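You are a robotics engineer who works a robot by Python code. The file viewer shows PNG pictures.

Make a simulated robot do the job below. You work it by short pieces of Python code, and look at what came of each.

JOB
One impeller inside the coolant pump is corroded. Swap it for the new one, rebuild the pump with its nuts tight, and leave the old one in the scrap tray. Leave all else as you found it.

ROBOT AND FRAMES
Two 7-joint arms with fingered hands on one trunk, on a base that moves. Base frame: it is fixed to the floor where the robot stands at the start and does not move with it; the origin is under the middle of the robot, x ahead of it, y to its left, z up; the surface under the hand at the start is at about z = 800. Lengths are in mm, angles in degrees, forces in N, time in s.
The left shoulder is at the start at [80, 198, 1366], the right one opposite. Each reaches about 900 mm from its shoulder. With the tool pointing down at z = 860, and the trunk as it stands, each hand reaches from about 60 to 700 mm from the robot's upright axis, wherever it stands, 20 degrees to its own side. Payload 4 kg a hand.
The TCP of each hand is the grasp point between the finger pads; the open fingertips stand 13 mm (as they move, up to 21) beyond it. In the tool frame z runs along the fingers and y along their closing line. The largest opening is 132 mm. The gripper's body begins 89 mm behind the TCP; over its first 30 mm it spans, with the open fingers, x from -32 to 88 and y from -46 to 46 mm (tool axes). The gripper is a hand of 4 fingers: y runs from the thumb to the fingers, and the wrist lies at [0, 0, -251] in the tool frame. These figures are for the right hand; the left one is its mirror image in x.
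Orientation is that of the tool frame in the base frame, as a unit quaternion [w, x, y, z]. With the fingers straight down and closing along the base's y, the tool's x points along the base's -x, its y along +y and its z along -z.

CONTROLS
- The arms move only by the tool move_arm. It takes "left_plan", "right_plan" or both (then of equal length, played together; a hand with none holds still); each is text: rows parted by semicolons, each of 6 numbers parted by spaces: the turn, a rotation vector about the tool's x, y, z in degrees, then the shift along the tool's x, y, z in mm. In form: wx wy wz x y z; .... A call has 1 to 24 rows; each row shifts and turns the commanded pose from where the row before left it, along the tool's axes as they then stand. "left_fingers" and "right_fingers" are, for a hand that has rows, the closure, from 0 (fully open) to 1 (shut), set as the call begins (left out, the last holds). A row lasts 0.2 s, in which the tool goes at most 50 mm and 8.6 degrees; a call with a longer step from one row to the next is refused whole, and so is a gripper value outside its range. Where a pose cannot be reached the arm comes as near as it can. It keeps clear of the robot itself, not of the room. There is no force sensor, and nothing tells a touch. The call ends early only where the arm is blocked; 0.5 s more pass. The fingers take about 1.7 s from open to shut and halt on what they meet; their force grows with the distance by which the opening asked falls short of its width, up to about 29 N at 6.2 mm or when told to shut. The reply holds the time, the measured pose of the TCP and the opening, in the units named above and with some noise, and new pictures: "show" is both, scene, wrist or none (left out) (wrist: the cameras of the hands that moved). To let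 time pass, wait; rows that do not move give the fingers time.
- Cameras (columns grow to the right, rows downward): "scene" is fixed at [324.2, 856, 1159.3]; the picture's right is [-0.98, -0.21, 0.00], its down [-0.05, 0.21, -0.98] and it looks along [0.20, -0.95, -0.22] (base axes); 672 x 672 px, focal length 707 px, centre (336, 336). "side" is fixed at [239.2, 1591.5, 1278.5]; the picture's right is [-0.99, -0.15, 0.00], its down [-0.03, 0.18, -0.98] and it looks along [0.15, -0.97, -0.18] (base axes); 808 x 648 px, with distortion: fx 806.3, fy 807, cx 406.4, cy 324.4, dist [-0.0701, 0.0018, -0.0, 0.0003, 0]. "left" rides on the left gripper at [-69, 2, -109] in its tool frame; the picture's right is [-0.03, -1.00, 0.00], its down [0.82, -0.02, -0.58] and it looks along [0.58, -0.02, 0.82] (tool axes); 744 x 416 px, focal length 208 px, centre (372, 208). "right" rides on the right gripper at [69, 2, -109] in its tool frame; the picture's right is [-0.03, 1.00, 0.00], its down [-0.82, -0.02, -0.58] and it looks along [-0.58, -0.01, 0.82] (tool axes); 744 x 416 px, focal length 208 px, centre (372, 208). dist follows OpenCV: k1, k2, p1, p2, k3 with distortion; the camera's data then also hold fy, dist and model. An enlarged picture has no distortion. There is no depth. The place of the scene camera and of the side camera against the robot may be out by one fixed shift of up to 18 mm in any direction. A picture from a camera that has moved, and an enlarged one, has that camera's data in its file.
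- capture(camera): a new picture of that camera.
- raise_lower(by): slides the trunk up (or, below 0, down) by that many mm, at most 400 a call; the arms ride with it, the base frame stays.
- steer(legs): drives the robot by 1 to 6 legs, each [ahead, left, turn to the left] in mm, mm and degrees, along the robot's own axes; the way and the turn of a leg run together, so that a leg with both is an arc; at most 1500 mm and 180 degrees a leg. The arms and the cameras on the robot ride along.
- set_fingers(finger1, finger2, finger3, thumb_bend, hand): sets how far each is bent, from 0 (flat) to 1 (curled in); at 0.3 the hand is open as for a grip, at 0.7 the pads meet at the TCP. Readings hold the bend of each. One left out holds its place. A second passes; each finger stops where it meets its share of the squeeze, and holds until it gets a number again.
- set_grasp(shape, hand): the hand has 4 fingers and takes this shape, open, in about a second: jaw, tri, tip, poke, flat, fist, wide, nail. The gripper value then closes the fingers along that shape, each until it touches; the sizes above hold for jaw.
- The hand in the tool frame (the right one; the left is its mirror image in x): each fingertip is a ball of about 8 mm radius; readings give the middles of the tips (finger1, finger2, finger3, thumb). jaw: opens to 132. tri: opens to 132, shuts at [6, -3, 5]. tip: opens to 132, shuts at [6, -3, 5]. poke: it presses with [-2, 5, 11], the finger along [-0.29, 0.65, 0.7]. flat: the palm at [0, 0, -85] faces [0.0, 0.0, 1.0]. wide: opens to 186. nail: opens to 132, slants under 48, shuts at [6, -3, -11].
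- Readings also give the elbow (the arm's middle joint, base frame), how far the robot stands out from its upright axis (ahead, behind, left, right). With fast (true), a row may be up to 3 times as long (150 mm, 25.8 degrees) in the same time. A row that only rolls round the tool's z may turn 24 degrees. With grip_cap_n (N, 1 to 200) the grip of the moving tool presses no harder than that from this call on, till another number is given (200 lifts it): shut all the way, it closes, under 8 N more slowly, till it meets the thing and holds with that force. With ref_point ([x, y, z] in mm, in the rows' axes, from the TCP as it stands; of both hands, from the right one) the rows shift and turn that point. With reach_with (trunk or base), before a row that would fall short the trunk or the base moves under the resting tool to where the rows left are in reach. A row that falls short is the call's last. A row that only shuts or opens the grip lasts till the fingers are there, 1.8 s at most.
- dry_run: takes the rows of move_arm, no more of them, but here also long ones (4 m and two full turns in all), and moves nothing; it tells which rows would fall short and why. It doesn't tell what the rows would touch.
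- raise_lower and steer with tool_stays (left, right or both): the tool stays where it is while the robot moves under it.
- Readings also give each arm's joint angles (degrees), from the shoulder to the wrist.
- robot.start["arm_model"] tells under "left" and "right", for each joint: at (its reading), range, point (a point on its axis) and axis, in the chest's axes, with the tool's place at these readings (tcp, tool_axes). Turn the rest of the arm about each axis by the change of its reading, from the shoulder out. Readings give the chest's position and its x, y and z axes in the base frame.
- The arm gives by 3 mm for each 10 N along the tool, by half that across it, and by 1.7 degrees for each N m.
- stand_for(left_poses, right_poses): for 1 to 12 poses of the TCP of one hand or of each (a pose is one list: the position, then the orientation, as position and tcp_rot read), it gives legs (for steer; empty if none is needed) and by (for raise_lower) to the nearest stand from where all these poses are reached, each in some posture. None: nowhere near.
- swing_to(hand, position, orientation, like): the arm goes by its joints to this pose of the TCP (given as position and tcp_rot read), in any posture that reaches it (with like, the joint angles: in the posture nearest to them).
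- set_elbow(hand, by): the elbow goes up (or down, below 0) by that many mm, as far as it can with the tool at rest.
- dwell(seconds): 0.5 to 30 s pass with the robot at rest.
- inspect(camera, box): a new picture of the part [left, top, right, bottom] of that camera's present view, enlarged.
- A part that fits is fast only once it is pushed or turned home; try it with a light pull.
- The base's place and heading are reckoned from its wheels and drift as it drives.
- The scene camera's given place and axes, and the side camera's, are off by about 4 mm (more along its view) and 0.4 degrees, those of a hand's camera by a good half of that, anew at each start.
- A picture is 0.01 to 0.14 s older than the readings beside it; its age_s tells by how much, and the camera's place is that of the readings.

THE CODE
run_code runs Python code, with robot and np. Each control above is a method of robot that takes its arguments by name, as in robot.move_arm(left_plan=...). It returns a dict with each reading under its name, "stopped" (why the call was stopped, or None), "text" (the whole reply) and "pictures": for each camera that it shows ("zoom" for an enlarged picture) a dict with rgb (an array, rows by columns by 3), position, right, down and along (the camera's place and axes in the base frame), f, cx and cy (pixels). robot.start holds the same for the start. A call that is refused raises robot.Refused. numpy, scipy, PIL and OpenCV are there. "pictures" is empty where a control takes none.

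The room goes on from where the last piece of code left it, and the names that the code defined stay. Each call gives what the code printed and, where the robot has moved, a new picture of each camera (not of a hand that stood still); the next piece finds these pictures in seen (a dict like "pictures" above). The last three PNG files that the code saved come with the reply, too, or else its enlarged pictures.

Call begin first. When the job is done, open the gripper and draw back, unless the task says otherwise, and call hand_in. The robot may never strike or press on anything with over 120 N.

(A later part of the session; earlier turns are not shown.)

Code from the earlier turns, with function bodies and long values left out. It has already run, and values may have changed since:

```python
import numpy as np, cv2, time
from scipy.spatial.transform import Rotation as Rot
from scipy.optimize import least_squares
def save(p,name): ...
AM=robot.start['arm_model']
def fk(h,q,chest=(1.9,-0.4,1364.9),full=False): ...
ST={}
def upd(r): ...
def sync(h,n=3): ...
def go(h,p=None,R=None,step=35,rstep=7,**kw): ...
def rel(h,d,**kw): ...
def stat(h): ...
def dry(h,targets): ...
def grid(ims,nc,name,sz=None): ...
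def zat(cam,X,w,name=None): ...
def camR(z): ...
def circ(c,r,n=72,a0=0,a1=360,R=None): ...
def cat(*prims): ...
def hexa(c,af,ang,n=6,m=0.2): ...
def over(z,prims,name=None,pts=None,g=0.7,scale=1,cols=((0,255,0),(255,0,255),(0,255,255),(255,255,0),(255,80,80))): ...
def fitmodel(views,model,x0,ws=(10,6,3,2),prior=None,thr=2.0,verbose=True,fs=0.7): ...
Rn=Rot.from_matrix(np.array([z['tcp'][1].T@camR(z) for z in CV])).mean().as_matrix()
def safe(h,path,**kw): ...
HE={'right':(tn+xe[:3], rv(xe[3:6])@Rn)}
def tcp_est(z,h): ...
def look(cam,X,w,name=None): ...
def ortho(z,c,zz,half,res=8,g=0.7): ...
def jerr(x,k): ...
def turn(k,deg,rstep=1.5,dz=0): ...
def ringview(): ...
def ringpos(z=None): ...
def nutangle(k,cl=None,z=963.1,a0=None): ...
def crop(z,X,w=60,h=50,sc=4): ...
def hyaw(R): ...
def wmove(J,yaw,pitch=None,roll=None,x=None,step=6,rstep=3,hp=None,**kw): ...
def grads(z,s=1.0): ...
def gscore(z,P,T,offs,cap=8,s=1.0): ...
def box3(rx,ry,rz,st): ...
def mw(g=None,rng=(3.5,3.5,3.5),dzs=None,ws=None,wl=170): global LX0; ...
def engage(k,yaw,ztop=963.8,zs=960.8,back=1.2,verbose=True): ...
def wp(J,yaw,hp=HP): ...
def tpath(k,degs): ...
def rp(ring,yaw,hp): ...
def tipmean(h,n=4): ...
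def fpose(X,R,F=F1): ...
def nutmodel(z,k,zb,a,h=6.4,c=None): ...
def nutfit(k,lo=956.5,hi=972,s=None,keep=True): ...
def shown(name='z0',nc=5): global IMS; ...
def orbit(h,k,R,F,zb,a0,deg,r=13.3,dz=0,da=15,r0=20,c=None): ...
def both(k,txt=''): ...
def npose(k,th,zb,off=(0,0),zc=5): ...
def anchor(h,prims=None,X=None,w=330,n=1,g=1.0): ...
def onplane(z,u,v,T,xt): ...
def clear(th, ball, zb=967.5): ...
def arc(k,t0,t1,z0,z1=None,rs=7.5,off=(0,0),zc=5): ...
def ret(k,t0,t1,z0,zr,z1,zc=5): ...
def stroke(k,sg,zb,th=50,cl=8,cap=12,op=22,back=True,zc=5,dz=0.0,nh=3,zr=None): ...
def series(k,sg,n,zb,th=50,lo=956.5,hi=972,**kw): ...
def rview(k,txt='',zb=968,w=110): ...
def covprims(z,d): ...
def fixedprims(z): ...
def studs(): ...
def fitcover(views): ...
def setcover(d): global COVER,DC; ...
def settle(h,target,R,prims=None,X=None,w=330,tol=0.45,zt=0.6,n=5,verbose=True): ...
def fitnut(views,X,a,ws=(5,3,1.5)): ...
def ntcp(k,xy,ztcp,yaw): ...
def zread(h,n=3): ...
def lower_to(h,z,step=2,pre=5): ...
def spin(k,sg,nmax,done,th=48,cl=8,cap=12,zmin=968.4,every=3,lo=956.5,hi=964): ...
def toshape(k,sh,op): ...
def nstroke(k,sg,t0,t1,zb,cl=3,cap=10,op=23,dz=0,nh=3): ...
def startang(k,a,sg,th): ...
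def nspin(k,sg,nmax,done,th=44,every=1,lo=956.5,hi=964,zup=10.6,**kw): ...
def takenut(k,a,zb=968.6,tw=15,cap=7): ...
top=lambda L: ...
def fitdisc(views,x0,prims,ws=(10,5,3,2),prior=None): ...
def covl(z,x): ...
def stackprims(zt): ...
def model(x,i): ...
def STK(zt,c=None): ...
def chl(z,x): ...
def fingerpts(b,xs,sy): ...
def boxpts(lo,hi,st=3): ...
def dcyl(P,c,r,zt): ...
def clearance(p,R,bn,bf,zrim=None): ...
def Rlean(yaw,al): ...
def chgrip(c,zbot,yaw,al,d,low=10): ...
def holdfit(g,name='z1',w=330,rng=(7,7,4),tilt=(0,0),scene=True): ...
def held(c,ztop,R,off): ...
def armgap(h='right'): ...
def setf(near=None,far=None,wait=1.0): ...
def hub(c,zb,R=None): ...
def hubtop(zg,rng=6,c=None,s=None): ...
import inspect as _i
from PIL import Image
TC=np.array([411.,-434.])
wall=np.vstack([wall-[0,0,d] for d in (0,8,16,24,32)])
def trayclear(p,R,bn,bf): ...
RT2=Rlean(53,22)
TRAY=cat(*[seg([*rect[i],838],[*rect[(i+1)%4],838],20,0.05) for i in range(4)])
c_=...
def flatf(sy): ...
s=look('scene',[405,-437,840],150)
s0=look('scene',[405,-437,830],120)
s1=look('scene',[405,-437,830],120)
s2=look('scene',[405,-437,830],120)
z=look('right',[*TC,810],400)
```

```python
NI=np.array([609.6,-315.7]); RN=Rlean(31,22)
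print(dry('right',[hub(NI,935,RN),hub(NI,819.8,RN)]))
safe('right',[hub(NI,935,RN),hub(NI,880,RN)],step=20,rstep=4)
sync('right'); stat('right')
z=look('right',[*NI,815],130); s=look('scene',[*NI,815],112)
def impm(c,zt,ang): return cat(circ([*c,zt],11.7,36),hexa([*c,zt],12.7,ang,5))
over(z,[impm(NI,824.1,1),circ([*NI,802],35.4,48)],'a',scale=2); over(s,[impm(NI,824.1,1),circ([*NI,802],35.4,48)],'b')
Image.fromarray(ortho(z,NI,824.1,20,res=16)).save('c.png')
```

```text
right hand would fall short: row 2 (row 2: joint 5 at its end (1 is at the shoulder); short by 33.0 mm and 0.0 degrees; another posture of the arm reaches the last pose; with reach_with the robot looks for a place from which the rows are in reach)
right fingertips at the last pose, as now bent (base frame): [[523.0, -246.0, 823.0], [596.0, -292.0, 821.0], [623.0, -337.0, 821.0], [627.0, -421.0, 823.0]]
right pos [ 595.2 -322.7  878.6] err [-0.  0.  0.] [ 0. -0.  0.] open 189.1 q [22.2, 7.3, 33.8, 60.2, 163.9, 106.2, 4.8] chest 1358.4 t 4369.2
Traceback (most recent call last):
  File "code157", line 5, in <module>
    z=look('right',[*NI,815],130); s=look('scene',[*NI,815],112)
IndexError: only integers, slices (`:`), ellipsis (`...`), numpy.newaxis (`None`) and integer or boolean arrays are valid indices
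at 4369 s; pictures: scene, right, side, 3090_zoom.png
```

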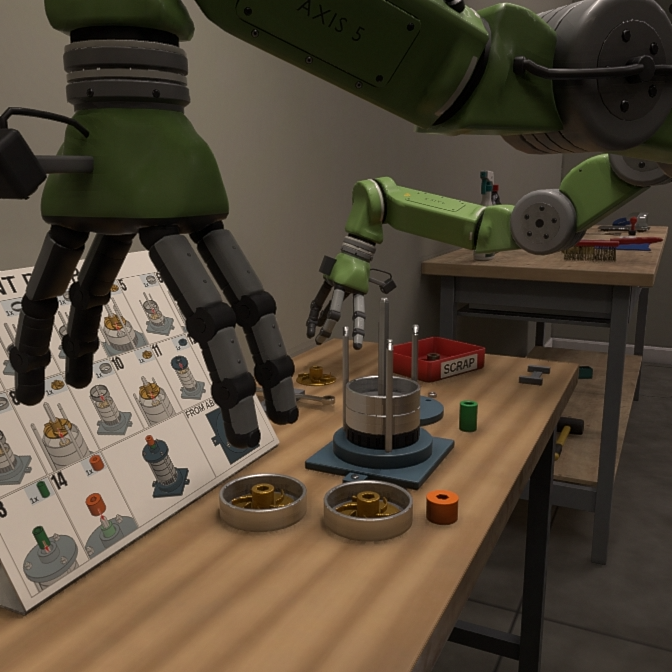

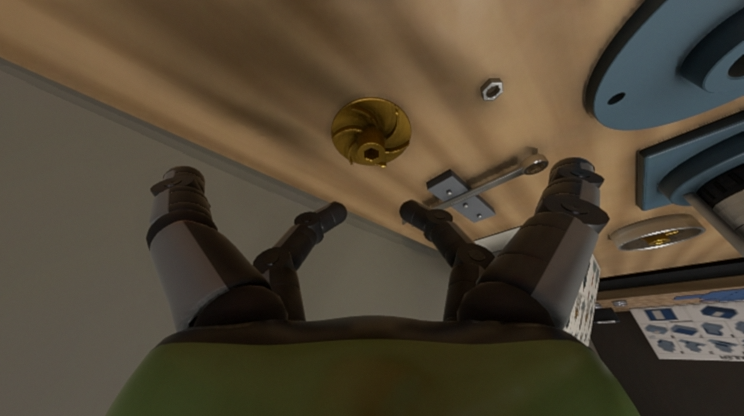

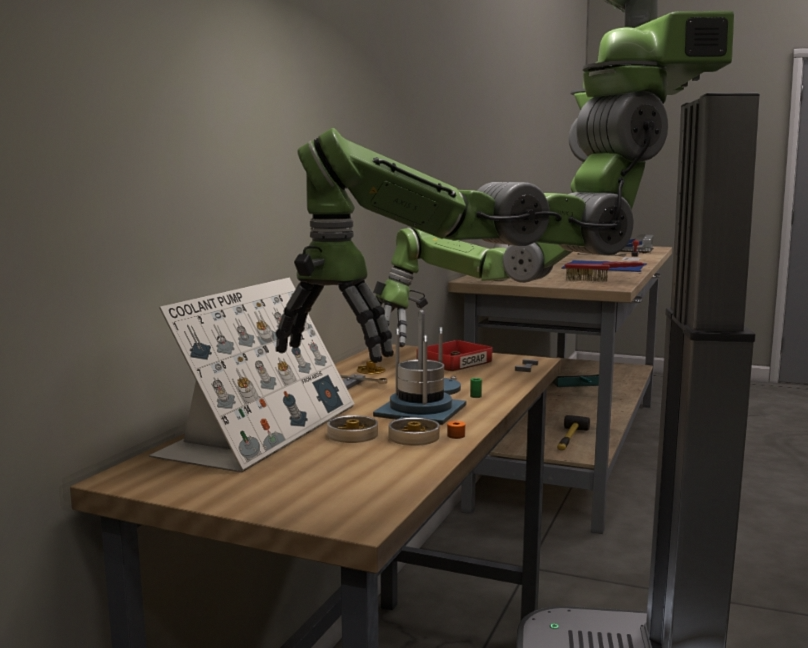

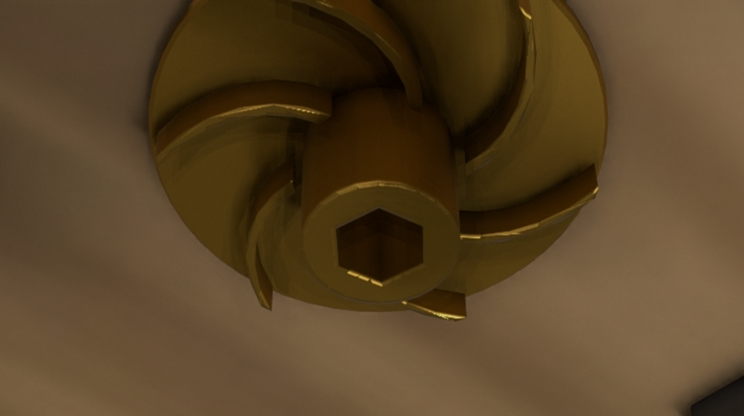

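```python
import dis, traceback
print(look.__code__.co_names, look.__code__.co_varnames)
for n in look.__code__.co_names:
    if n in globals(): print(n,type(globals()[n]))
try: z=look('right',[*NI,815],130); print('right ok')
except Exception: traceback.print_exc()
try: s=look('scene',[*NI,815],112); print('scene ok')
except Exception: traceback.print_exc()
```

```text
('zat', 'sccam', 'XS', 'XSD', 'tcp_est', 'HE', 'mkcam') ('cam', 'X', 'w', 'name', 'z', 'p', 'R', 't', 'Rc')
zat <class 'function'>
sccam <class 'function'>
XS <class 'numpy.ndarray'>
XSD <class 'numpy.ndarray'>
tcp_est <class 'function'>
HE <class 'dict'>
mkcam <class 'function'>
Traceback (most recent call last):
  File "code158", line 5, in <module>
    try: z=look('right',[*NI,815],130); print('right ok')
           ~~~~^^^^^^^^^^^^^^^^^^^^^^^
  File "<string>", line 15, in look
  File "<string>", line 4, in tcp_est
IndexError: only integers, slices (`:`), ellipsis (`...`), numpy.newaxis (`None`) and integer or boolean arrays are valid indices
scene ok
at 4369 s; pictures: 3092_zoom.png, 3093_zoom.png
```

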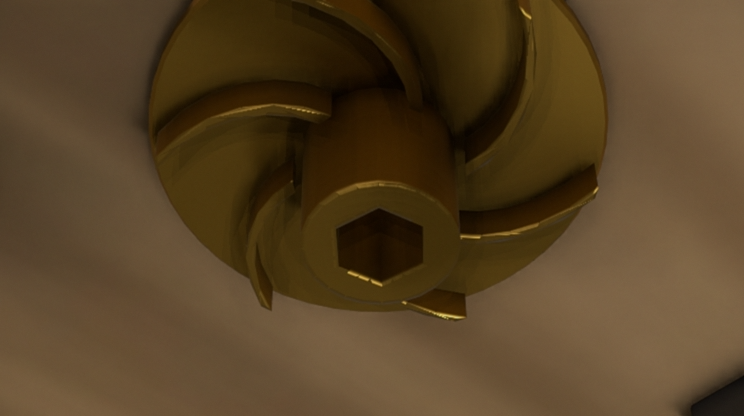

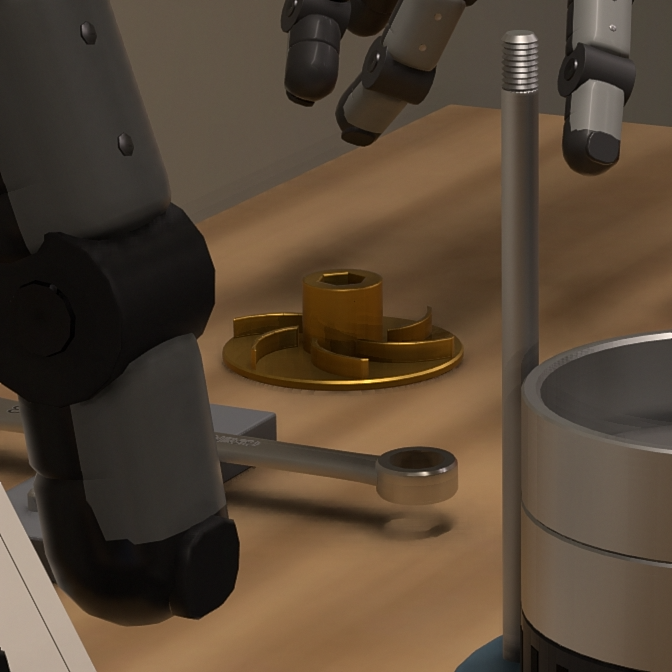

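```python
dis.dis(tcp_est)
import types
def users(name):
    out=[]
    def walk(co):
        return name in co.co_names or any(walk(c) for c in co.co_consts if isinstance(c,types.CodeType))
    for k,f in list(globals().items()):
        if isinstance(f,types.FunctionType) and f.__globals__ is globals() and walk(f.__code__): out.append(k)
    return out
for n in ['RN','NI','TC','TA','RT2','u','v','W','Q','p','R','d','wall','rect','s0','s1','s2','c_','bf','zb','f','zz','t','n','s','z','sd']: print(n,users(n))
```

```text
3           RESUME                   0

  4           LOAD_GLOBAL              0 (np)
              LOAD_ATTR                3 (array + NULL|self)
              BUILD_LIST               0
              LOAD_CONST               1 ((69, 1.6, -108.8))
              LIST_EXTEND              1
              CALL                     1
              LOAD_FAST                1 (h)
              LOAD_CONST               2 ('right')
              COMPARE_OP              88 (bool(==))
              POP_JUMP_IF_FALSE        4 (to L1)
              BUILD_LIST               0
              LOAD_CONST               3 ((1, 1, 1))
              LIST_EXTEND              1
              JUMP_FORWARD             3 (to L2)
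      L1:     BUILD_LIST               0
              LOAD_CONST               4 ((-1, 1, 1))
              LIST_EXTEND              1
      L2:     BINARY_OP                5 (*)
              STORE_FAST               2 (tnn)
              LOAD_GLOBAL              4 (RN)
              LOAD_FAST                1 (h)
              BINARY_SUBSCR
              STORE_FAST               3 (Rnn)

  5           LOAD_GLOBAL              7 (camR + NULL)
              LOAD_FAST                0 (z)
              CALL                     1
              LOAD_FAST                3 (Rnn)
              LOAD_ATTR                8 (T)
              BINARY_OP                4 (@)
              STORE_FAST               4 (R2)
              LOAD_GLOBAL             10 (Rot)
              LOAD_ATTR               13 (from_matrix + NULL|self)
              LOAD_GLOBAL              0 (np)
              LOAD_ATTR                3 (array + NULL|self)
              LOAD_FAST                0 (z)
              LOAD_CONST               5 ('tcp')
              BINARY_SUBSCR
              LOAD_CONST               6 (1)
              BINARY_SUBSCR
              LOAD_FAST                4 (R2)
              BUILD_LIST               2
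              CALL                     1
              CALL                     1
              LOAD_ATTR               15 (mean + NULL|self)
              CALL                     0
              LOAD_ATTR               17 (as_matrix + NULL|self)
              CALL                     0
              STORE_FAST               5 (R)

  6           LOAD_FAST                0 (z)
              LOAD_CONST               5 ('tcp')
              BINARY_SUBSCR
              LOAD_CONST               7 (0)
              BINARY_SUBSCR
              LOAD_FAST                0 (z)
              LOAD_CONST               8 ('position')
              BINARY_SUBSCR
              LOAD_FAST_LOAD_FAST     82 (R, tnn)
              BINARY_OP                4 (@)
              BINARY_OP               10 (-)
              BINARY_OP                0 (+)
              LOAD_CONST               9 (2)
              BINARY_OP               11 (/)
              STORE_FAST               6 (p)

  7           LOAD_FAST                0 (z)
              LOAD_ATTR               19 (get + NULL|self)
              LOAD_CONST              10 ('usecmd')
              LOAD_CONST              11 (True)
              CALL                     2
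              TO_BOOL
              POP_JUMP_IF_FALSE      236 (to L3)
              LOAD_GLOBAL              0 (np)
              LOAD_ATTR               20 (linalg)
              LOAD_ATTR               23 (norm + NULL|self)
              LOAD_FAST_LOAD_FAST     96 (p, z)
              LOAD_CONST              12 ('cmd')
              BINARY_SUBSCR
              LOAD_CONST               7 (0)
              BINARY_SUBSCR
              BINARY_OP               10 (-)
              CALL                     1
              LOAD_CONST              13 (2.5)
              COMPARE_OP              18 (bool(<))
              POP_JUMP_IF_FALSE      193 (to L3)
              LOAD_GLOBAL             24 (ABS)
              LOAD_FAST                1 (h)
              BINARY_SUBSCR
              TO_BOOL
              POP_JUMP_IF_FALSE      179 (to L3)

  8           LOAD_CONST               9 (2)
              LOAD_FAST                6 (p)
              BINARY_OP                5 (*)
              LOAD_FAST                0 (z)
              LOAD_CONST              12 ('cmd')
              BINARY_SUBSCR
              LOAD_CONST               7 (0)
              BINARY_SUBSCR
              BINARY_OP                0 (+)
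              LOAD_GLOBAL             26 (BIAS)
              LOAD_FAST                1 (h)
              BINARY_SUBSCR
              BINARY_OP                0 (+)
              LOAD_CONST              14 (3)
              BINARY_OP               11 (/)
              STORE_FAST               6 (p)

  9           LOAD_GLOBAL              0 (np)
              LOAD_ATTR               29 (degrees + NULL|self)
              LOAD_GLOBAL             10 (Rot)
              LOAD_ATTR               13 (from_matrix + NULL|self)
              LOAD_FAST_LOAD_FAST     80 (R, z)
              LOAD_CONST              12 ('cmd')
              BINARY_SUBSCR
              LOAD_CONST               6 (1)
              BINARY_SUBSCR
              LOAD_ATTR                8 (T)
              BINARY_OP                4 (@)
              CALL                     1
              LOAD_ATTR               31 (magnitude + NULL|self)
              CALL                     0
              CALL                     1
              LOAD_CONST              15 (0.5)
              COMPARE_OP              18 (bool(<))
              POP_JUMP_IF_FALSE       76 (to L3)
              LOAD_GLOBAL             10 (Rot)
              LOAD_ATTR               13 (from_matrix + NULL|self)
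              LOAD_GLOBAL              0 (np)
              LOAD_ATTR                3 (array + NULL|self)
              LOAD_FAST_LOAD_FAST     85 (R, R)
              LOAD_FAST                0 (z)
              LOAD_CONST              12 ('cmd')
              BINARY_SUBSCR
              LOAD_CONST               6 (1)
              BINARY_SUBSCR
              BUILD_LIST               3
              CALL                     1
              CALL                     1
              LOAD_ATTR               15 (mean + NULL|self)
              CALL                     0
              LOAD_ATTR               17 (as_matrix + NULL|self)
              CALL                     0
              STORE_FAST               5 (R)

 10   L3:     LOAD_FAST_LOAD_FAST    101 (p, R)
              BUILD_TUPLE              2
              RETURN_VALUE
RN ['tcp_est']
NI []
TC []
TA []
RT2 []
u []
v []
W []
Q []
p []
R []
d []
wall ['trayclear']
rect []
s0 []
s1 []
s2 []
c_ ['boxpts', 'hubtop']
bf []
zb []
f []
zz []
t []
n []
s ['model']
z ['model']
sd []
at 4369 s; pictures: none, as the robot has not moved
```

```python
RNI=Rlean(31,22)
print(z.keys(), {k:(type(v_),) for k,v_ in HE.items()})
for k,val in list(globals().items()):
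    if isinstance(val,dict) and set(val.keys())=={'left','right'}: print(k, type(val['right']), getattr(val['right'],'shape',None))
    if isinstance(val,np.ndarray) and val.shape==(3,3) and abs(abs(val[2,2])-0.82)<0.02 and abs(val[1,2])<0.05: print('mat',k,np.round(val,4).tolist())
RN={}
for h in ('right','left'):
    L=[]
    for i in range(40):
        zz=zat(h,[*NI,815] if h=='right' else [480,500,800],130)
        L.append(zz['tcp'][1].T@camR(zz))
    r_=Rot.from_matrix(np.array(L)); m_=r_.mean(); RN[h]=m_.as_matrix()
    print(h,np.round(RN[h],4).tolist(),np.round(np.degrees((r_*m_.inv()).as_rotvec()).std(0),3).tolist())
print(np.round(HE['right'][1],4).tolist())
```

```text
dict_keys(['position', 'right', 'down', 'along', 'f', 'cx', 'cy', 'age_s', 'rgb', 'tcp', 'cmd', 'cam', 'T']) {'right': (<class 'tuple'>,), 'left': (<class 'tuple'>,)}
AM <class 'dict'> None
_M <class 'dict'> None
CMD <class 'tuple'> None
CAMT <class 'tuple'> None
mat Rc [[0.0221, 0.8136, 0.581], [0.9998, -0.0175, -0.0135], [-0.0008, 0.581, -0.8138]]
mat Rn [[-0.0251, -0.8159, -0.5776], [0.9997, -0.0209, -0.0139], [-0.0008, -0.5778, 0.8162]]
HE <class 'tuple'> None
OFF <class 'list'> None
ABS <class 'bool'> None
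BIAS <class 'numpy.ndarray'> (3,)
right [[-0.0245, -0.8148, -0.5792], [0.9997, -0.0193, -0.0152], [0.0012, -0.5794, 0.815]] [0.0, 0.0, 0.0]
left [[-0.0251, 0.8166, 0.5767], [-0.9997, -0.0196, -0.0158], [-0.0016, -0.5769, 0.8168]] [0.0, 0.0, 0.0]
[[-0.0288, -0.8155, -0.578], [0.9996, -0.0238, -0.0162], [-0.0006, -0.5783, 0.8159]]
at 4369 s; pictures: 3171_zoom.png, 3172_zoom.png, 3173_zoom.png
```

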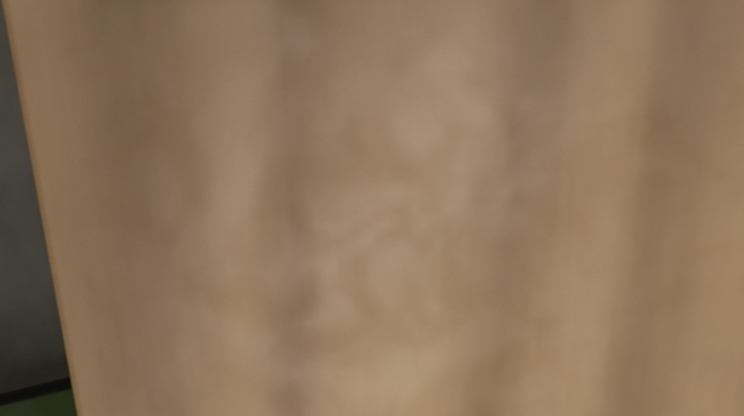

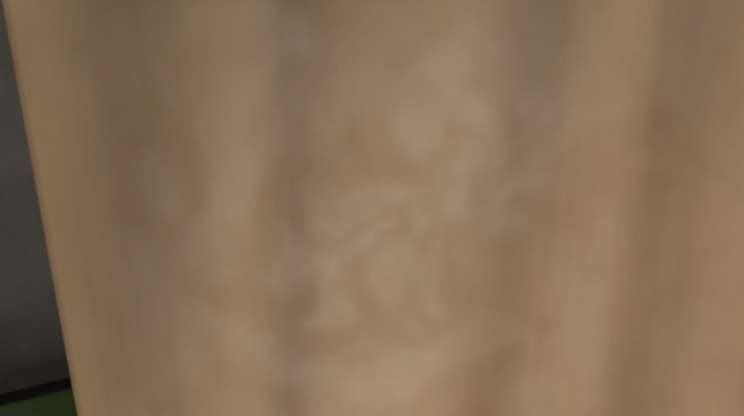

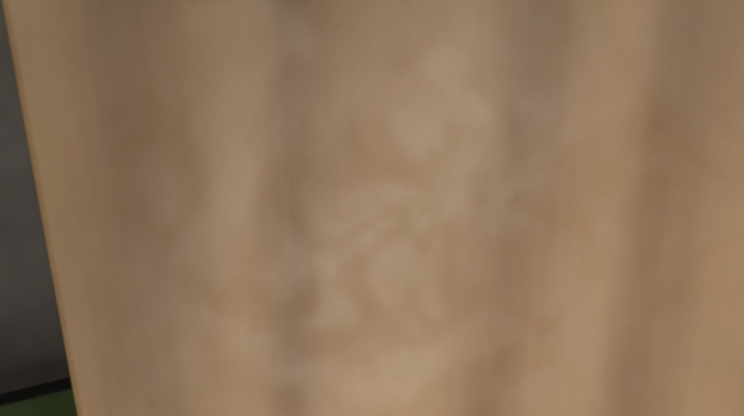

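```python
RN={'right':Rn.copy(),'left':np.diag([-1,1,1])@Rn@np.diag([-1,1,1])}
print(np.round(RN['left'],4).tolist())
def allnames():
    S_=set()
    def walk(co):
        for ins in dis.get_instructions(co):
            if ins.opname in('LOAD_GLOBAL',): S_.add(ins.argval)
        for c in co.co_consts:
            if isinstance(c,types.CodeType): walk(c)
    for k,f in list(globals().items()):
        if isinstance(f,types.FunctionType) and f.__globals__ is globals(): walk(f.__code__)
    return sorted(n for n in S_ if n in globals() and not isinstance(globals()[n],(types.ModuleType,)))
print([n for n in allnames() if not callable(globals()[n])]); print([n for n in allnames() if callable(globals()[n])])
z=look('right',[*NI,808],150); s=look('scene',[*NI,815],112)
def impm(c,zt,ang): return cat(circ([*c,zt],11.7,36),hexa([*c,zt],12.7,ang,5))
over(z,[impm(NI,824.1,1),circ([*NI,802],35.4,48)],'a',scale=2); over(s,[impm(NI,824.1,1),circ([*NI,802],35.4,48)],'b')
Image.fromarray(ortho(z,NI,824.1,20,res=16)).save('c.png')
```

```text
[[-0.0251, 0.8159, 0.5776], [-0.9997, -0.0209, -0.0139], [0.0008, -0.5778, 0.8162]]
['ABS', 'BIAS', 'BODY', 'CAMT', 'CH', 'CMD', 'COVER', 'CV', 'DC', 'DZ', 'HE', 'HP', 'IMS', 'J2', 'J3', 'JH', 'KNOWN', 'LX0', 'MEAS', 'MW', 'NANG', 'NB', 'NH', 'NS', 'NUT', 'OBS', 'PC', 'R0', 'RH', 'RI', 'RINGT', 'RN', 'RO', 'RP0', 'Rn', 'SHAPE', 'ST', 'TE', 'V', 'WL', 'XS', 'XSD', 'Z4', 'ZC', 'ZS2', 'ZS3', 'ZW0', '_M', 'ims', 'names', 'offR', 'offp', 'pins', 'robot', 's', 'tn', 'wall', 'xb', 'xe', 'z']
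['LASTCAM', 'R2q', 'Rlean', 'Rm', 'Rot', 'Rwr', 'Rx', 'Ry', 'Rz', 'Stop', '_rot', 'anchor', 'arc', 'avgpose', 'box3', 'bright', 'camR', 'camof', 'cap_', 'cat', 'chk', 'chl', 'circ', 'clos', 'covprims', 'crop', 'dcyl', 'dirv', 'down', 'dry', 'edges', 'err', 'fing', 'fingerpts', 'fitdisc', 'fitmodel', 'fk', 'fpose', 'gaussian_filter', 'go', 'grads', 'gray', 'grid', 'gscore', 'head_low', 'hexa', 'hold', 'hyaw', 'interp', 'jerr', 'jtarget', 'least_squares', 'locate', 'locate2', 'look', 'map_coordinates', 'mkcam', 'mw', 'npose', 'nstroke', 'nutfit', 'nutmodel', 'over', 'pinch_tcp', 'play', 'pose', 'proj', 'pump_prims', 'q2R', 'ray', 'rel', 'ret', 'ringview', 'rows_of', 'rv', 'rview', 'save', 'sccam', 'score', 'seg', 'settle', 'shape', 'shifted', 'smooth', 'sq', 'startang', 'stroke', 'studs', 'sync', 'tcp_est', 'trim', 'upd', 'wmove', 'wposed', 'wpred', 'wrench_local', 'zat', 'zoom', 'zread']
at 4369 s; pictures: a.png, b.png, c.png
```

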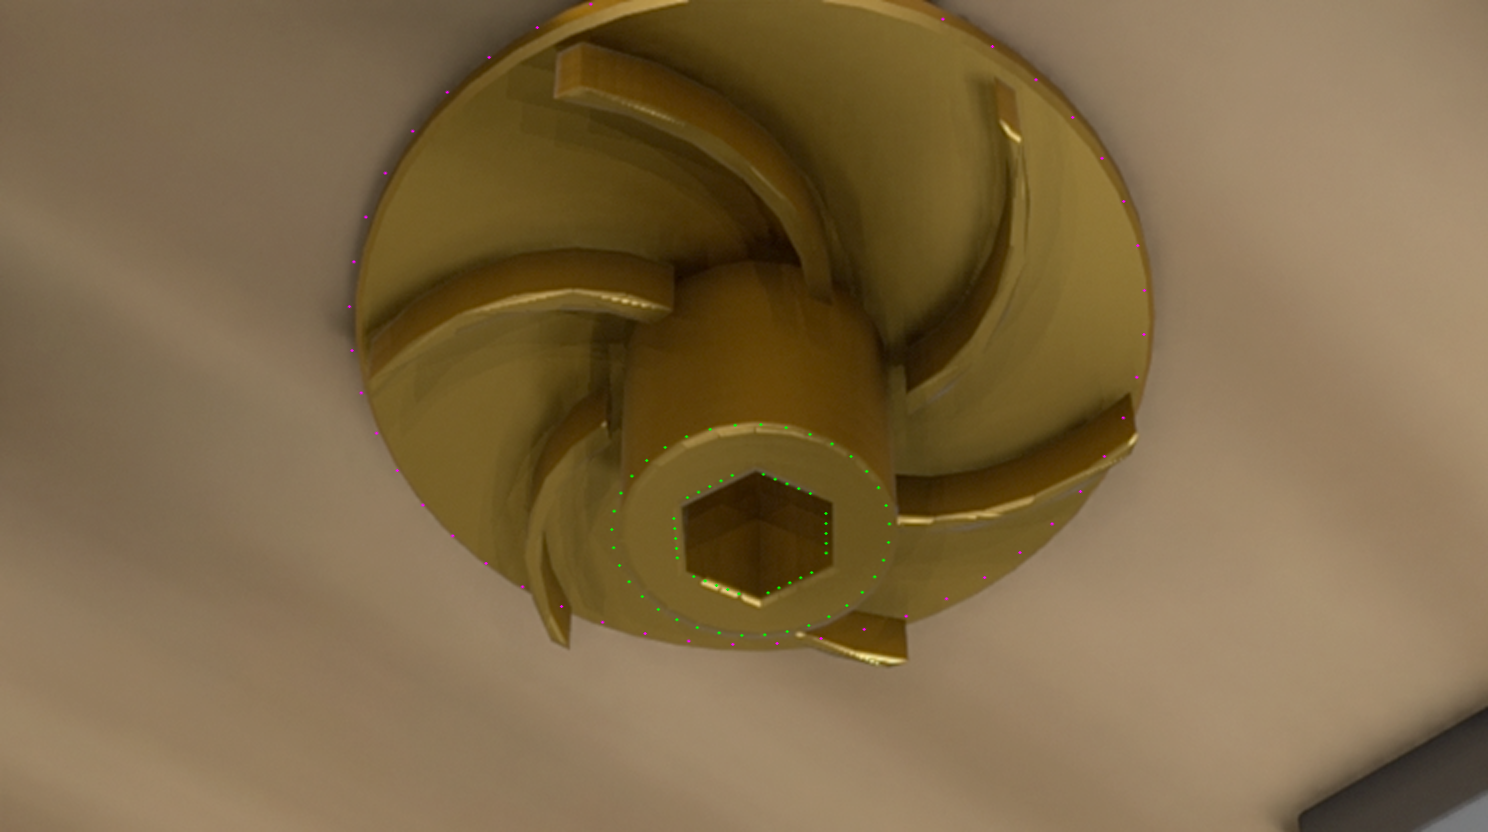

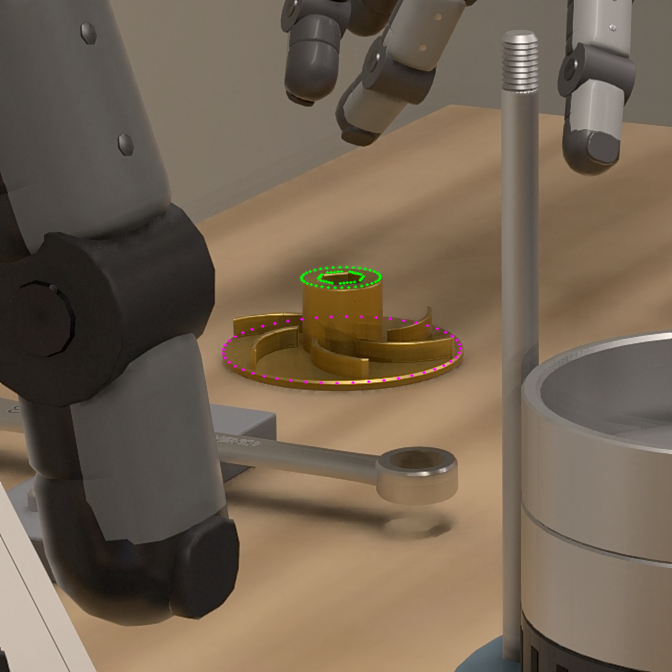

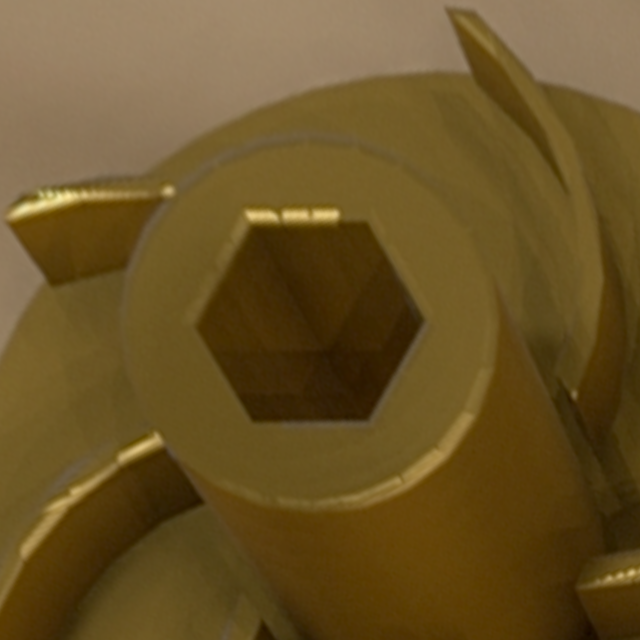

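```python
NI=np.array([609.6,-315.1])
print(ST['right_elbow'], [ (j['range']) for j in robot.start['arm_model']['right']['joints']] if 'joints' in robot.start['arm_model']['right'] else robot.start['arm_model']['right'].keys())
r_=upd(robot.set_elbow(hand='right',by=70)); print(r_['stopped']); sync('right'); stat('right'); print(ST['right_elbow'])
print(dry('right',[hub(NI,850,RNI),hub(NI,819.8,RNI)]))
```

```text
[223.4, -257.7, 1086.8] dict_keys(['at', 'range', 'point', 'axis', 'slides', 'tcp', 'tool_axes'])
None
right pos [ 595.2 -322.7  878.6] err [0. 0. 0.] [ 0. -0.  0.] open 189.1 q [22.2, 7.3, 33.8, 60.2, 163.9, 106.2, 4.8] chest 1358.4 t 4371.2
[223.4, -257.7, 1086.8]
right hand would fall short: row 2 (row 2: joint 5 at its end (1 is at the shoulder); short by 32.0 mm and 0.0 degrees; another posture of the arm reaches the last pose; with reach_with the robot looks for a place from which the rows are in reach)
right fingertips at the last pose, as now bent (base frame): [[521.0, -249.0, 822.0], [595.0, -294.0, 820.0], [622.0, -338.0, 820.0], [626.0, -423.0, 823.0]]
at 4371 s; pictures: scene, side
```

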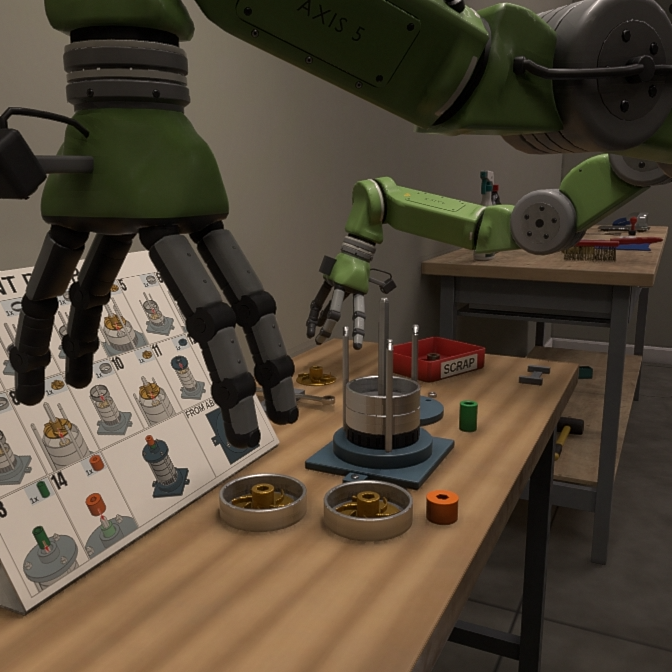

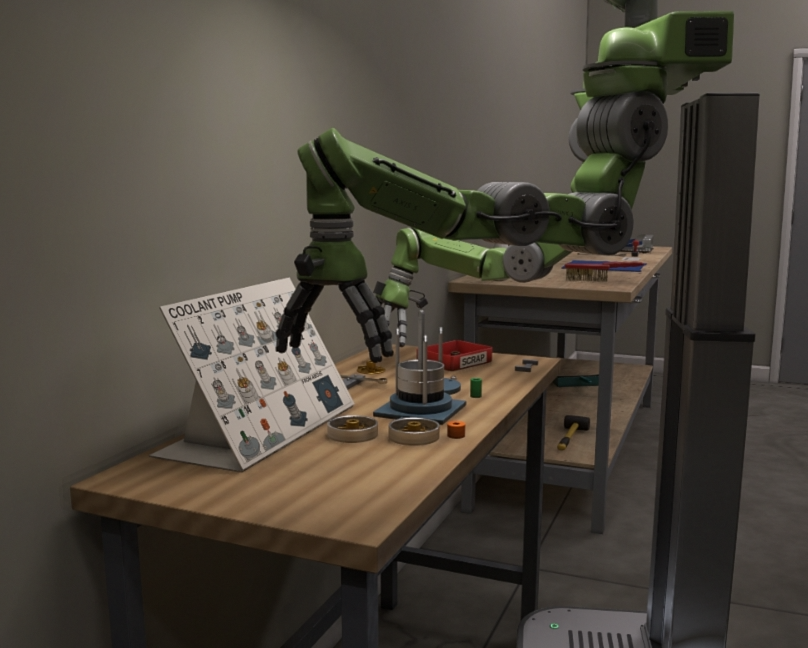

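```python
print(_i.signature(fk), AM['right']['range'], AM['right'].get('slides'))
print([k for k in ST.keys()])
q0=np.array(ST['right_joints']) if 'right_joints' in ST else None
print(q0); dis.dis(fk) if False else None
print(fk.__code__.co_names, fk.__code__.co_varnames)
print(r_['text'][:600])
```

```text
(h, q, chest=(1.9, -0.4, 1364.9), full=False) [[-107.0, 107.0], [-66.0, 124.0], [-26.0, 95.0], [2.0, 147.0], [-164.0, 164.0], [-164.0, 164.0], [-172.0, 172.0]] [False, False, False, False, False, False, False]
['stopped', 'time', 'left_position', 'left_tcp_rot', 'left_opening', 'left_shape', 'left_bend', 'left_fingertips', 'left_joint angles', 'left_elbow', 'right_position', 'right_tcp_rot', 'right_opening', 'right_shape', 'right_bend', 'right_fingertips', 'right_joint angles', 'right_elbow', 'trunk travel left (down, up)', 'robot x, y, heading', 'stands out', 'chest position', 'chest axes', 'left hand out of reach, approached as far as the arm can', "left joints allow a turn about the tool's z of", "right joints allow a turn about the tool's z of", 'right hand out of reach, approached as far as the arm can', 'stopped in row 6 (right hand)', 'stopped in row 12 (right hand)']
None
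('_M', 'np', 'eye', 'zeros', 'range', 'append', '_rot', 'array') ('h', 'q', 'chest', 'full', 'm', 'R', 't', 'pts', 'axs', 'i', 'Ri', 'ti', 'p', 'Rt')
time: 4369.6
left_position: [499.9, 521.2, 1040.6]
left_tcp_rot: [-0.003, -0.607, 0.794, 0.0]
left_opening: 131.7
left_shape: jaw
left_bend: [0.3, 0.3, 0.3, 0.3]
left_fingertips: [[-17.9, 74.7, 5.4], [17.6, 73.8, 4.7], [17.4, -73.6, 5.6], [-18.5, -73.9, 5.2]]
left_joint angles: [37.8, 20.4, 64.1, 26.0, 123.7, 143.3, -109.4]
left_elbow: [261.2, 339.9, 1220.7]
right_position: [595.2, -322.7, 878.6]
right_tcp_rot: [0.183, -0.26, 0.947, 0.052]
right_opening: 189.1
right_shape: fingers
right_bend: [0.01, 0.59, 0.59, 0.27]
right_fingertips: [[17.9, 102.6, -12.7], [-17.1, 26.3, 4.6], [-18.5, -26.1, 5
at 4371 s; pictures: none, as the robot has not moved
```

```python
def ikscan(h,p,R,q3s,q0=None,chest=None):
    q=np.array(ST[h+'_joint angles'] if q0 is None else q0,float); ch=np.array(ST['chest position'] if chest is None else chest,float); out=[]
    rg=np.array(AM[h]['range'])
    for a in q3s:
        def res(x):
            qq=np.r_[x[:2],a,x[2:]]; o=fk(h,qq,ch); return np.r_[o[0]-p,np.degrees(Rot.from_matrix(o[1]@R.T).as_rotvec())*5]
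        x=least_squares(res,np.r_[q[:2],q[3:]],max_nfev=60); qq=np.r_[x.x[:2],a,x.x[2:]]
        if x.cost<1: q=qq
        out.append((qq,x.cost,float(np.minimum(qq-rg[:,0],rg[:,1]-qq).min())))
    return out
print(fk('right',ST['right_joint angles'],ST['chest position'])[0],ST['right_position'])
for zb in (880,819.8):
    print(zb)
    for qq,c1,m1 in ikscan('right',*hub(NI,zb,RNI),[34,40,50,60,70,80,90])+ikscan('right',*hub(NI,zb,RNI),[25,15,5,-5]): print(qq,round(c1,1),round(m1,1))
```

```text
[ 594.1 -323.6  881.3] [595.2, -322.7, 878.6]
880
[ 22.3   7.3  34.   59.3 164.1 105.6   4.6] 0.0 -0.1
[ 22.3   5.   40.   54.  165.1 103.6   5. ] 0.0 -1.1
[ 22.3   1.6  50.   44.4 167.   99.6   5.9] 0.0 -3.0
[ 22.3  -1.   60.   33.1 169.3  94.7   6.8] 0.0 -5.3
[ 22.3  -2.1  70.   19.4 172.1  88.7   7.7] 0.0 -8.1
[ 22.3  -0.3  80.    0.8 175.9  80.6   8.6] 0.0 -11.9
[ 22.2   9.9  90.  -31.4 183.   65.8   9.1] 17.3 -33.4
[ 22.3  11.1  25.   66.5 162.8 108.2   3.9] 0.0 1.2
[ 22.3  15.5  15.   73.7 161.7 110.4   3.3] 0.0 2.3
[ 22.3  20.2   5.   80.2 160.9 112.    2.8] 0.0 3.1
[ 22.3  25.1  -5.   85.9 160.5 112.8   2.6] 0.0 3.5
819.8
[ 22.3   7.7  34.   47.4 171.   91.    7.4] 0.0 -7.0
[ 22.3   5.9  40.   41.5 172.   88.8   7.7] 0.0 -8.0
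[ 22.3   3.5  50.   30.1 174.1  84.3   8.3] 0.0 -10.1
[ 22.3   2.8  60.   15.8 177.   78.3   8.7] 0.0 -13.0
[ 22.3   6.7  70.   -6.7 181.9  68.4   8.8] 0.0 -17.9
[ 22.1   9.4  80.  -26.5 186.7  58.5   9. ] 88.7 -28.5
[ 21.7   3.7  90.  -31.4 187.6  55.5  10.1] 525.4 -33.4
[ 22.3  11.   25.   55.3 169.7  93.7   7. ] 0.0 -5.7
[ 22.3  15.1  15.   63.1 168.7  96.1   6.6] 0.0 -4.7
[ 22.3  19.6   5.   69.9 167.9  97.6   6.3] 0.0 -3.9
[ 22.3  24.3  -5.   75.8 167.5  98.5   6.1] 0.0 -3.5
at 4371 s; pictures: none, as the robot has not moved
```

```python
print(ST['trunk travel left (down, up)'])
go('right',*hub(NI,965,RNI),step=20)
r_=upd(robot.raise_lower(by=-80)); print(r_['stopped']); sync('right'); sync('left'); stat('right'); stat('left')
print(dry('right',[hub(NI,850,RNI),hub(NI,817,RNI)]))
```

```text
[-770.0, 70.0]
None
right pos [ 592.9 -325.2  883. ] err [-0.1  0.  -0.1] [-0.  0.  0.] open 189.1 q [22.2, 6.7, 41.1, 65.9, 154.9, 123.1, -1.0] chest 1279.7 t 4377.1
left pos [499.8 522.2 960.8] err [0. 0. 0.] [ 0. -0.  0.] open 131.7 q [37.8, 20.4, 63.5, 26.5, 123.8, 143.1, -109.2] chest 1279.7 t 4377.1
every row is in reach
right fingertips at the last pose, as now bent (base frame): [[522.0, -247.0, 820.0], [596.0, -292.0, 817.0], [622.0, -337.0, 817.0], [627.0, -422.0, 819.0]]
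at 4377 s; pictures: scene, right, left, side
```

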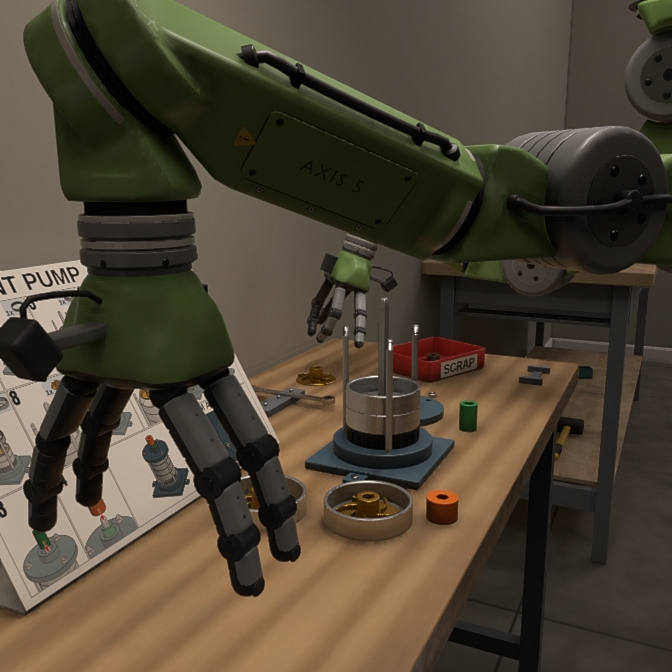

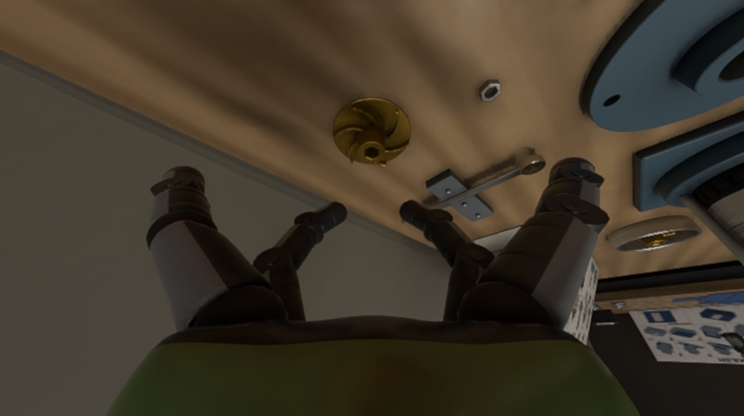

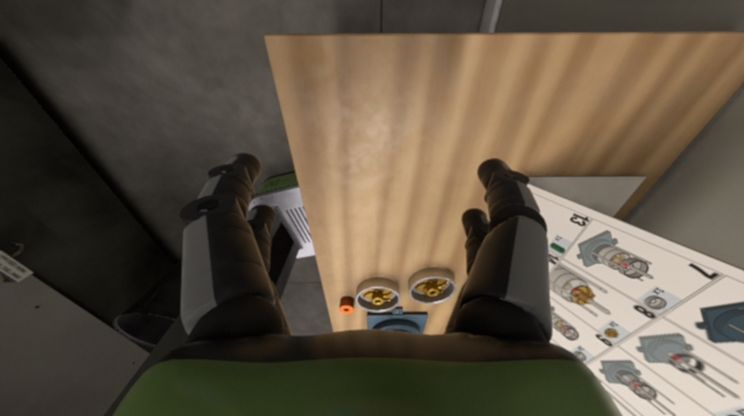

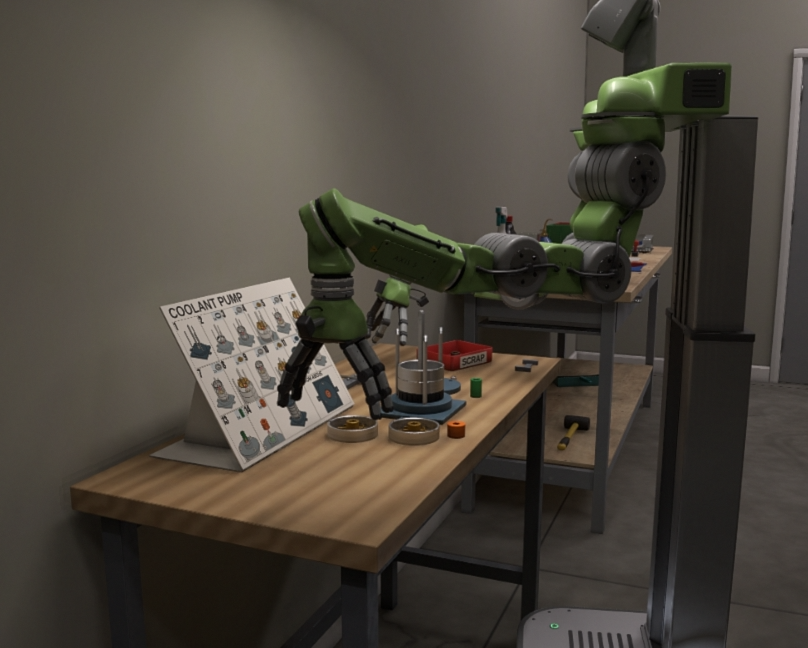

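```python
def impfit(zz,c,zt,ang,fixz=True,name=None):
    def mdl(x): return cat(circ([x[0],x[1],x[3]],11.75,36),hexa([x[0],x[1],x[3]],12.8,x[2],5),circ([x[0],x[1],x[3]-22.5],35.4,40))
    x=fitmodel([zz],lambda x,i:(zz,*mdl(x)),np.array([*c,ang,zt],float),ws=(14,8,4,2),prior=lambda x:np.array([(x[3]-zt)*(5 if fixz else 0.2)]),verbose=False)
    if name: over(zz,[mdl(x)],name,scale=2)
    return x
go('right',*hub(NI,850,RNI),step=8); go('right',*hub(NI,832,RNI),step=4); sync('right'); stat('right')
z=look('right',[*NI,812],230); x_=impfit(z,NI,824.1,1,False,'a'); print(x_)
p,R=z['T']; print('hub top in tool',R.T@(np.array([x_[0],x_[1],x_[3]])-p),'ball mid',p+R@np.array([-18,0,5]))
s=look('scene',[*NI,825],112); save(s,'b')
```

```text
right pos [ 592.  -323.6  830.7] err [0. 0. 0.] [-0.  0. -0.] open 189.1 q [22.3, 7.4, 34.6, 64.3, 160.6, 113.0, 2.5] chest 1279.7 t 4381.2
[ 609.6 -314.6    1.9  823.5]
hub top in tool [-16.1  -1.1  14. ] ball mid [ 607.6 -314.5  832.6]
at 4381 s; pictures: scene, right, side, a.png, b.png
```

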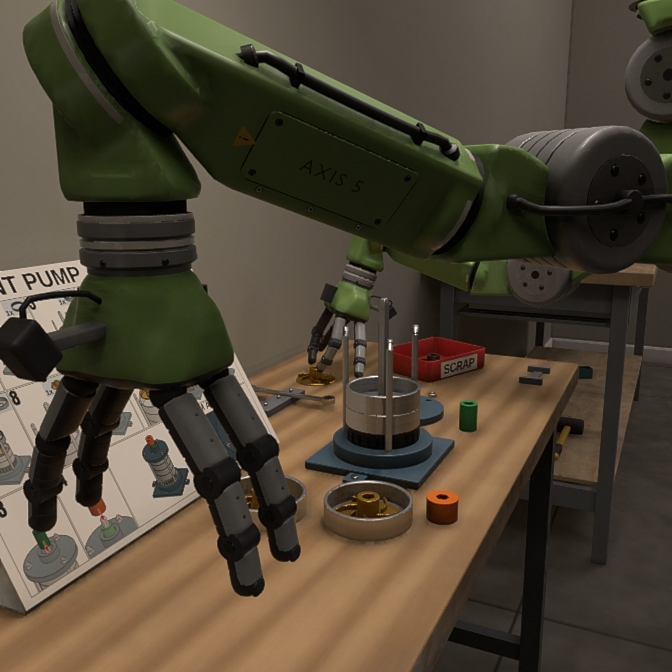

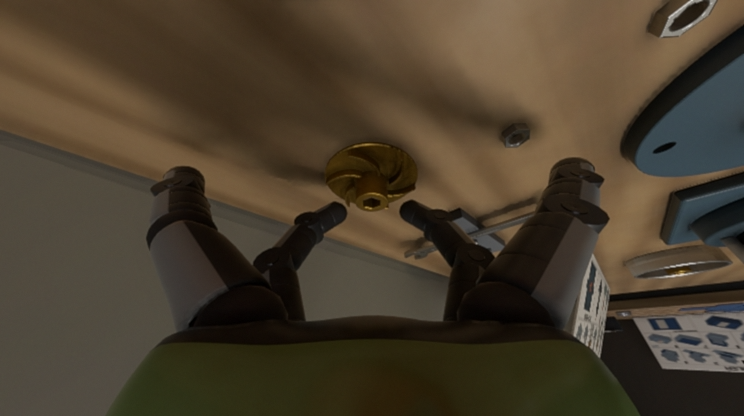

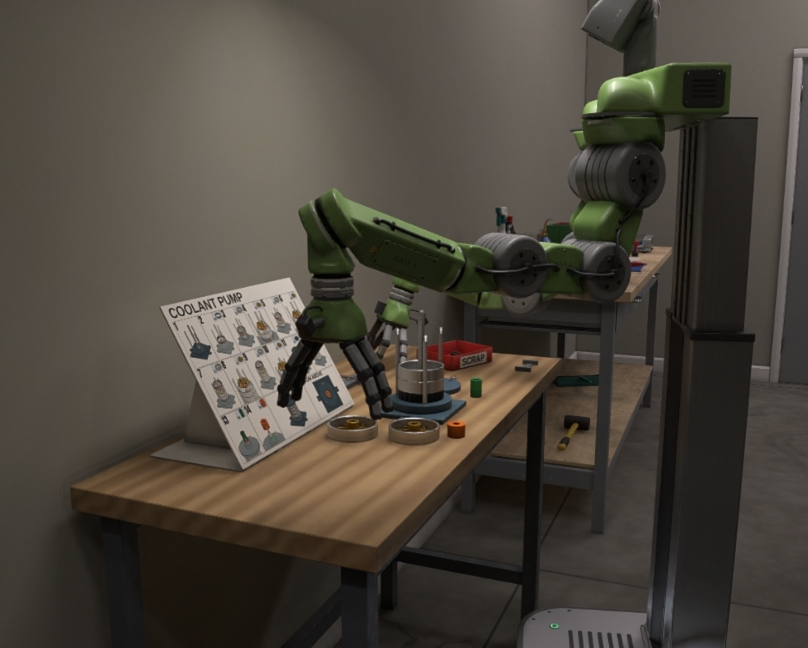

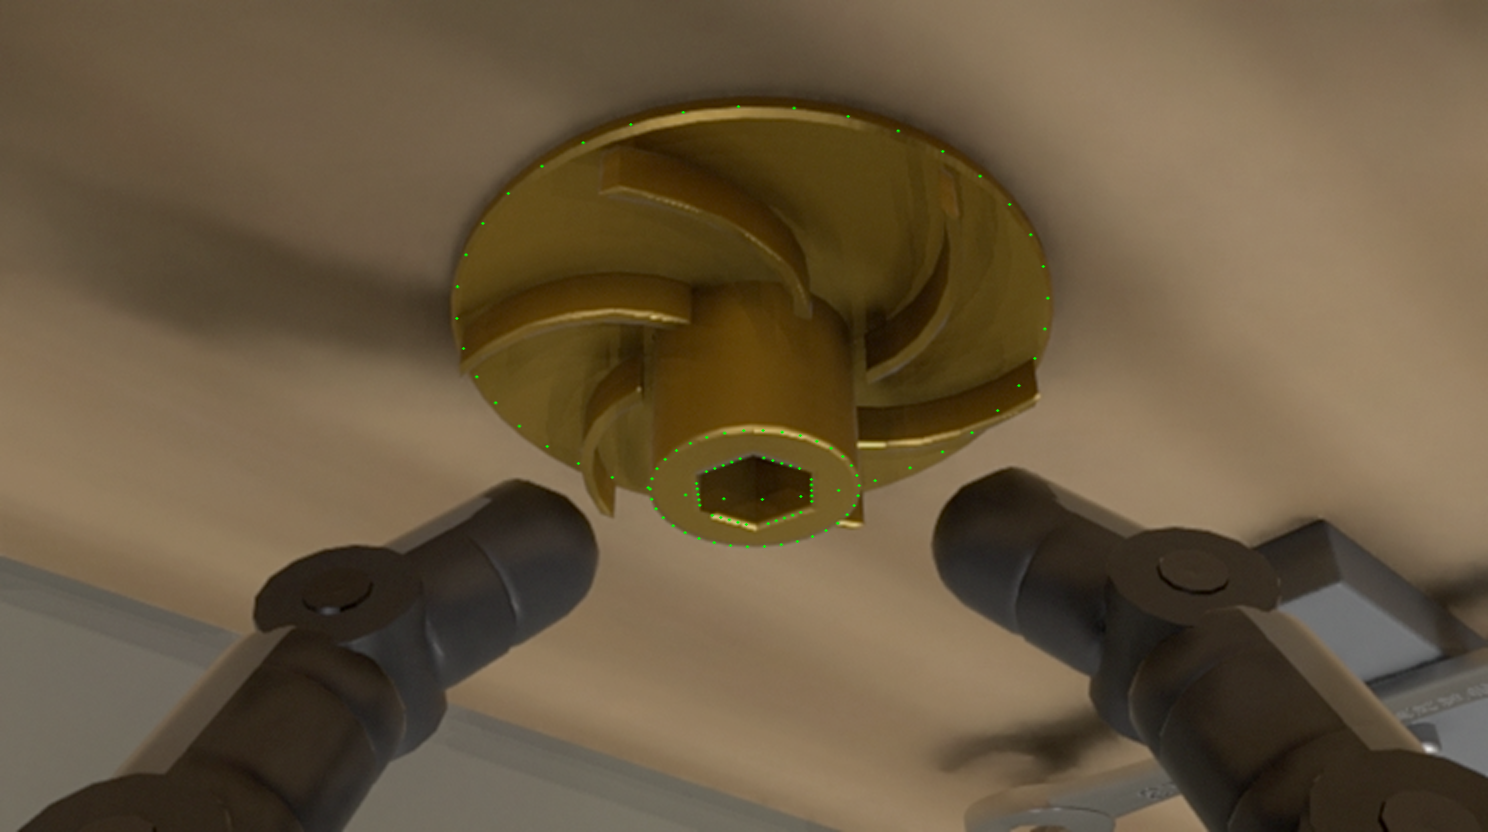

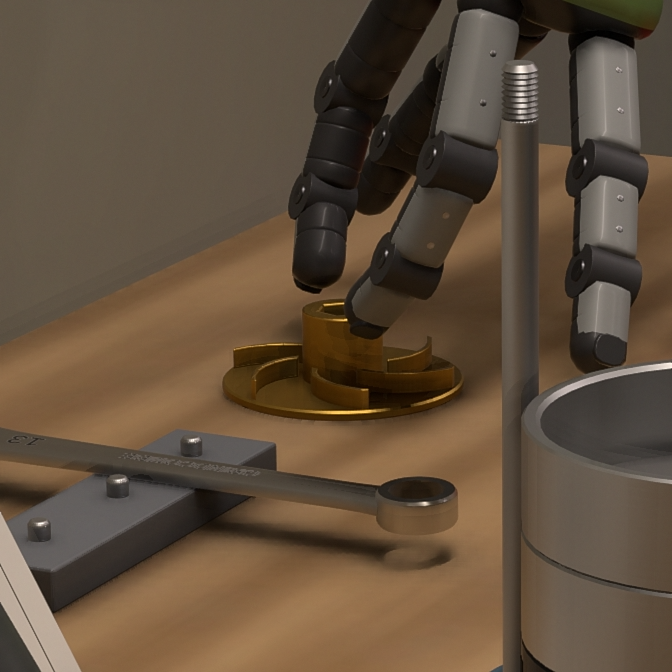

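```python
def ballerr(zt,ang,name=None,c=None,w=230):
    c=NI if c is None else c
    zz=look('right',[*c,zt-12],w); x=impfit(zz,c,zt,ang,False,name); p,R=zz['T']
    return p+R@np.array([-18,0,5])-np.array([x[0],x[1],x[3]]),x
rel('right',[2,0,-7],step=2)
for i in range(4):
    e_,x_=ballerr(824.1,1.5); print(e_,x_)
    d_=np.array([0,0,-4.0])-e_
    if np.linalg.norm(d_[:2])<0.6 and abs(d_[2])<0.5: break
    rel('right',0.85*d_,step=1.5)
e_,x_=ballerr(824.1,1.5,'a'); print(e_,x_); stat('right'); print(ST['right_fingertips'])
s=look('scene',[*NI,825],112); save(s,'b')
```

```text
[-0.1  0.   1.4] [ 609.8 -315.1    1.9  823.9]
[ 0.7  0.7 -3.8] [ 610.9 -314.4    0.3  822.5]
[ 0.  -0.2 -3.4] [ 610.  -314.9    0.3  823.5]
[-0.  -0.4 -3.4] [ 610.1 -314.7    0.6  823.3]
[ 0.1 -0.2 -4.1] [ 609.9 -315.    -0.1  823.3]
right pos [ 595.4 -325.3  816.9] err [ 1.9 -1.6 -1.1] [-0.1  0.1  0.1] open 189.1 q [22.3, 8.2, 32.8, 63.2, 162.1, 110.1, 3.5] chest 1279.7 t 4384.4
[[17.9, 102.6, -12.7], [-17.1, 26.3, 4.6], [-18.5, -26.1, 5.1], [17.7, -100.7, -12.1]]
at 4384 s; pictures: scene, right, side, a.png, b.png
```

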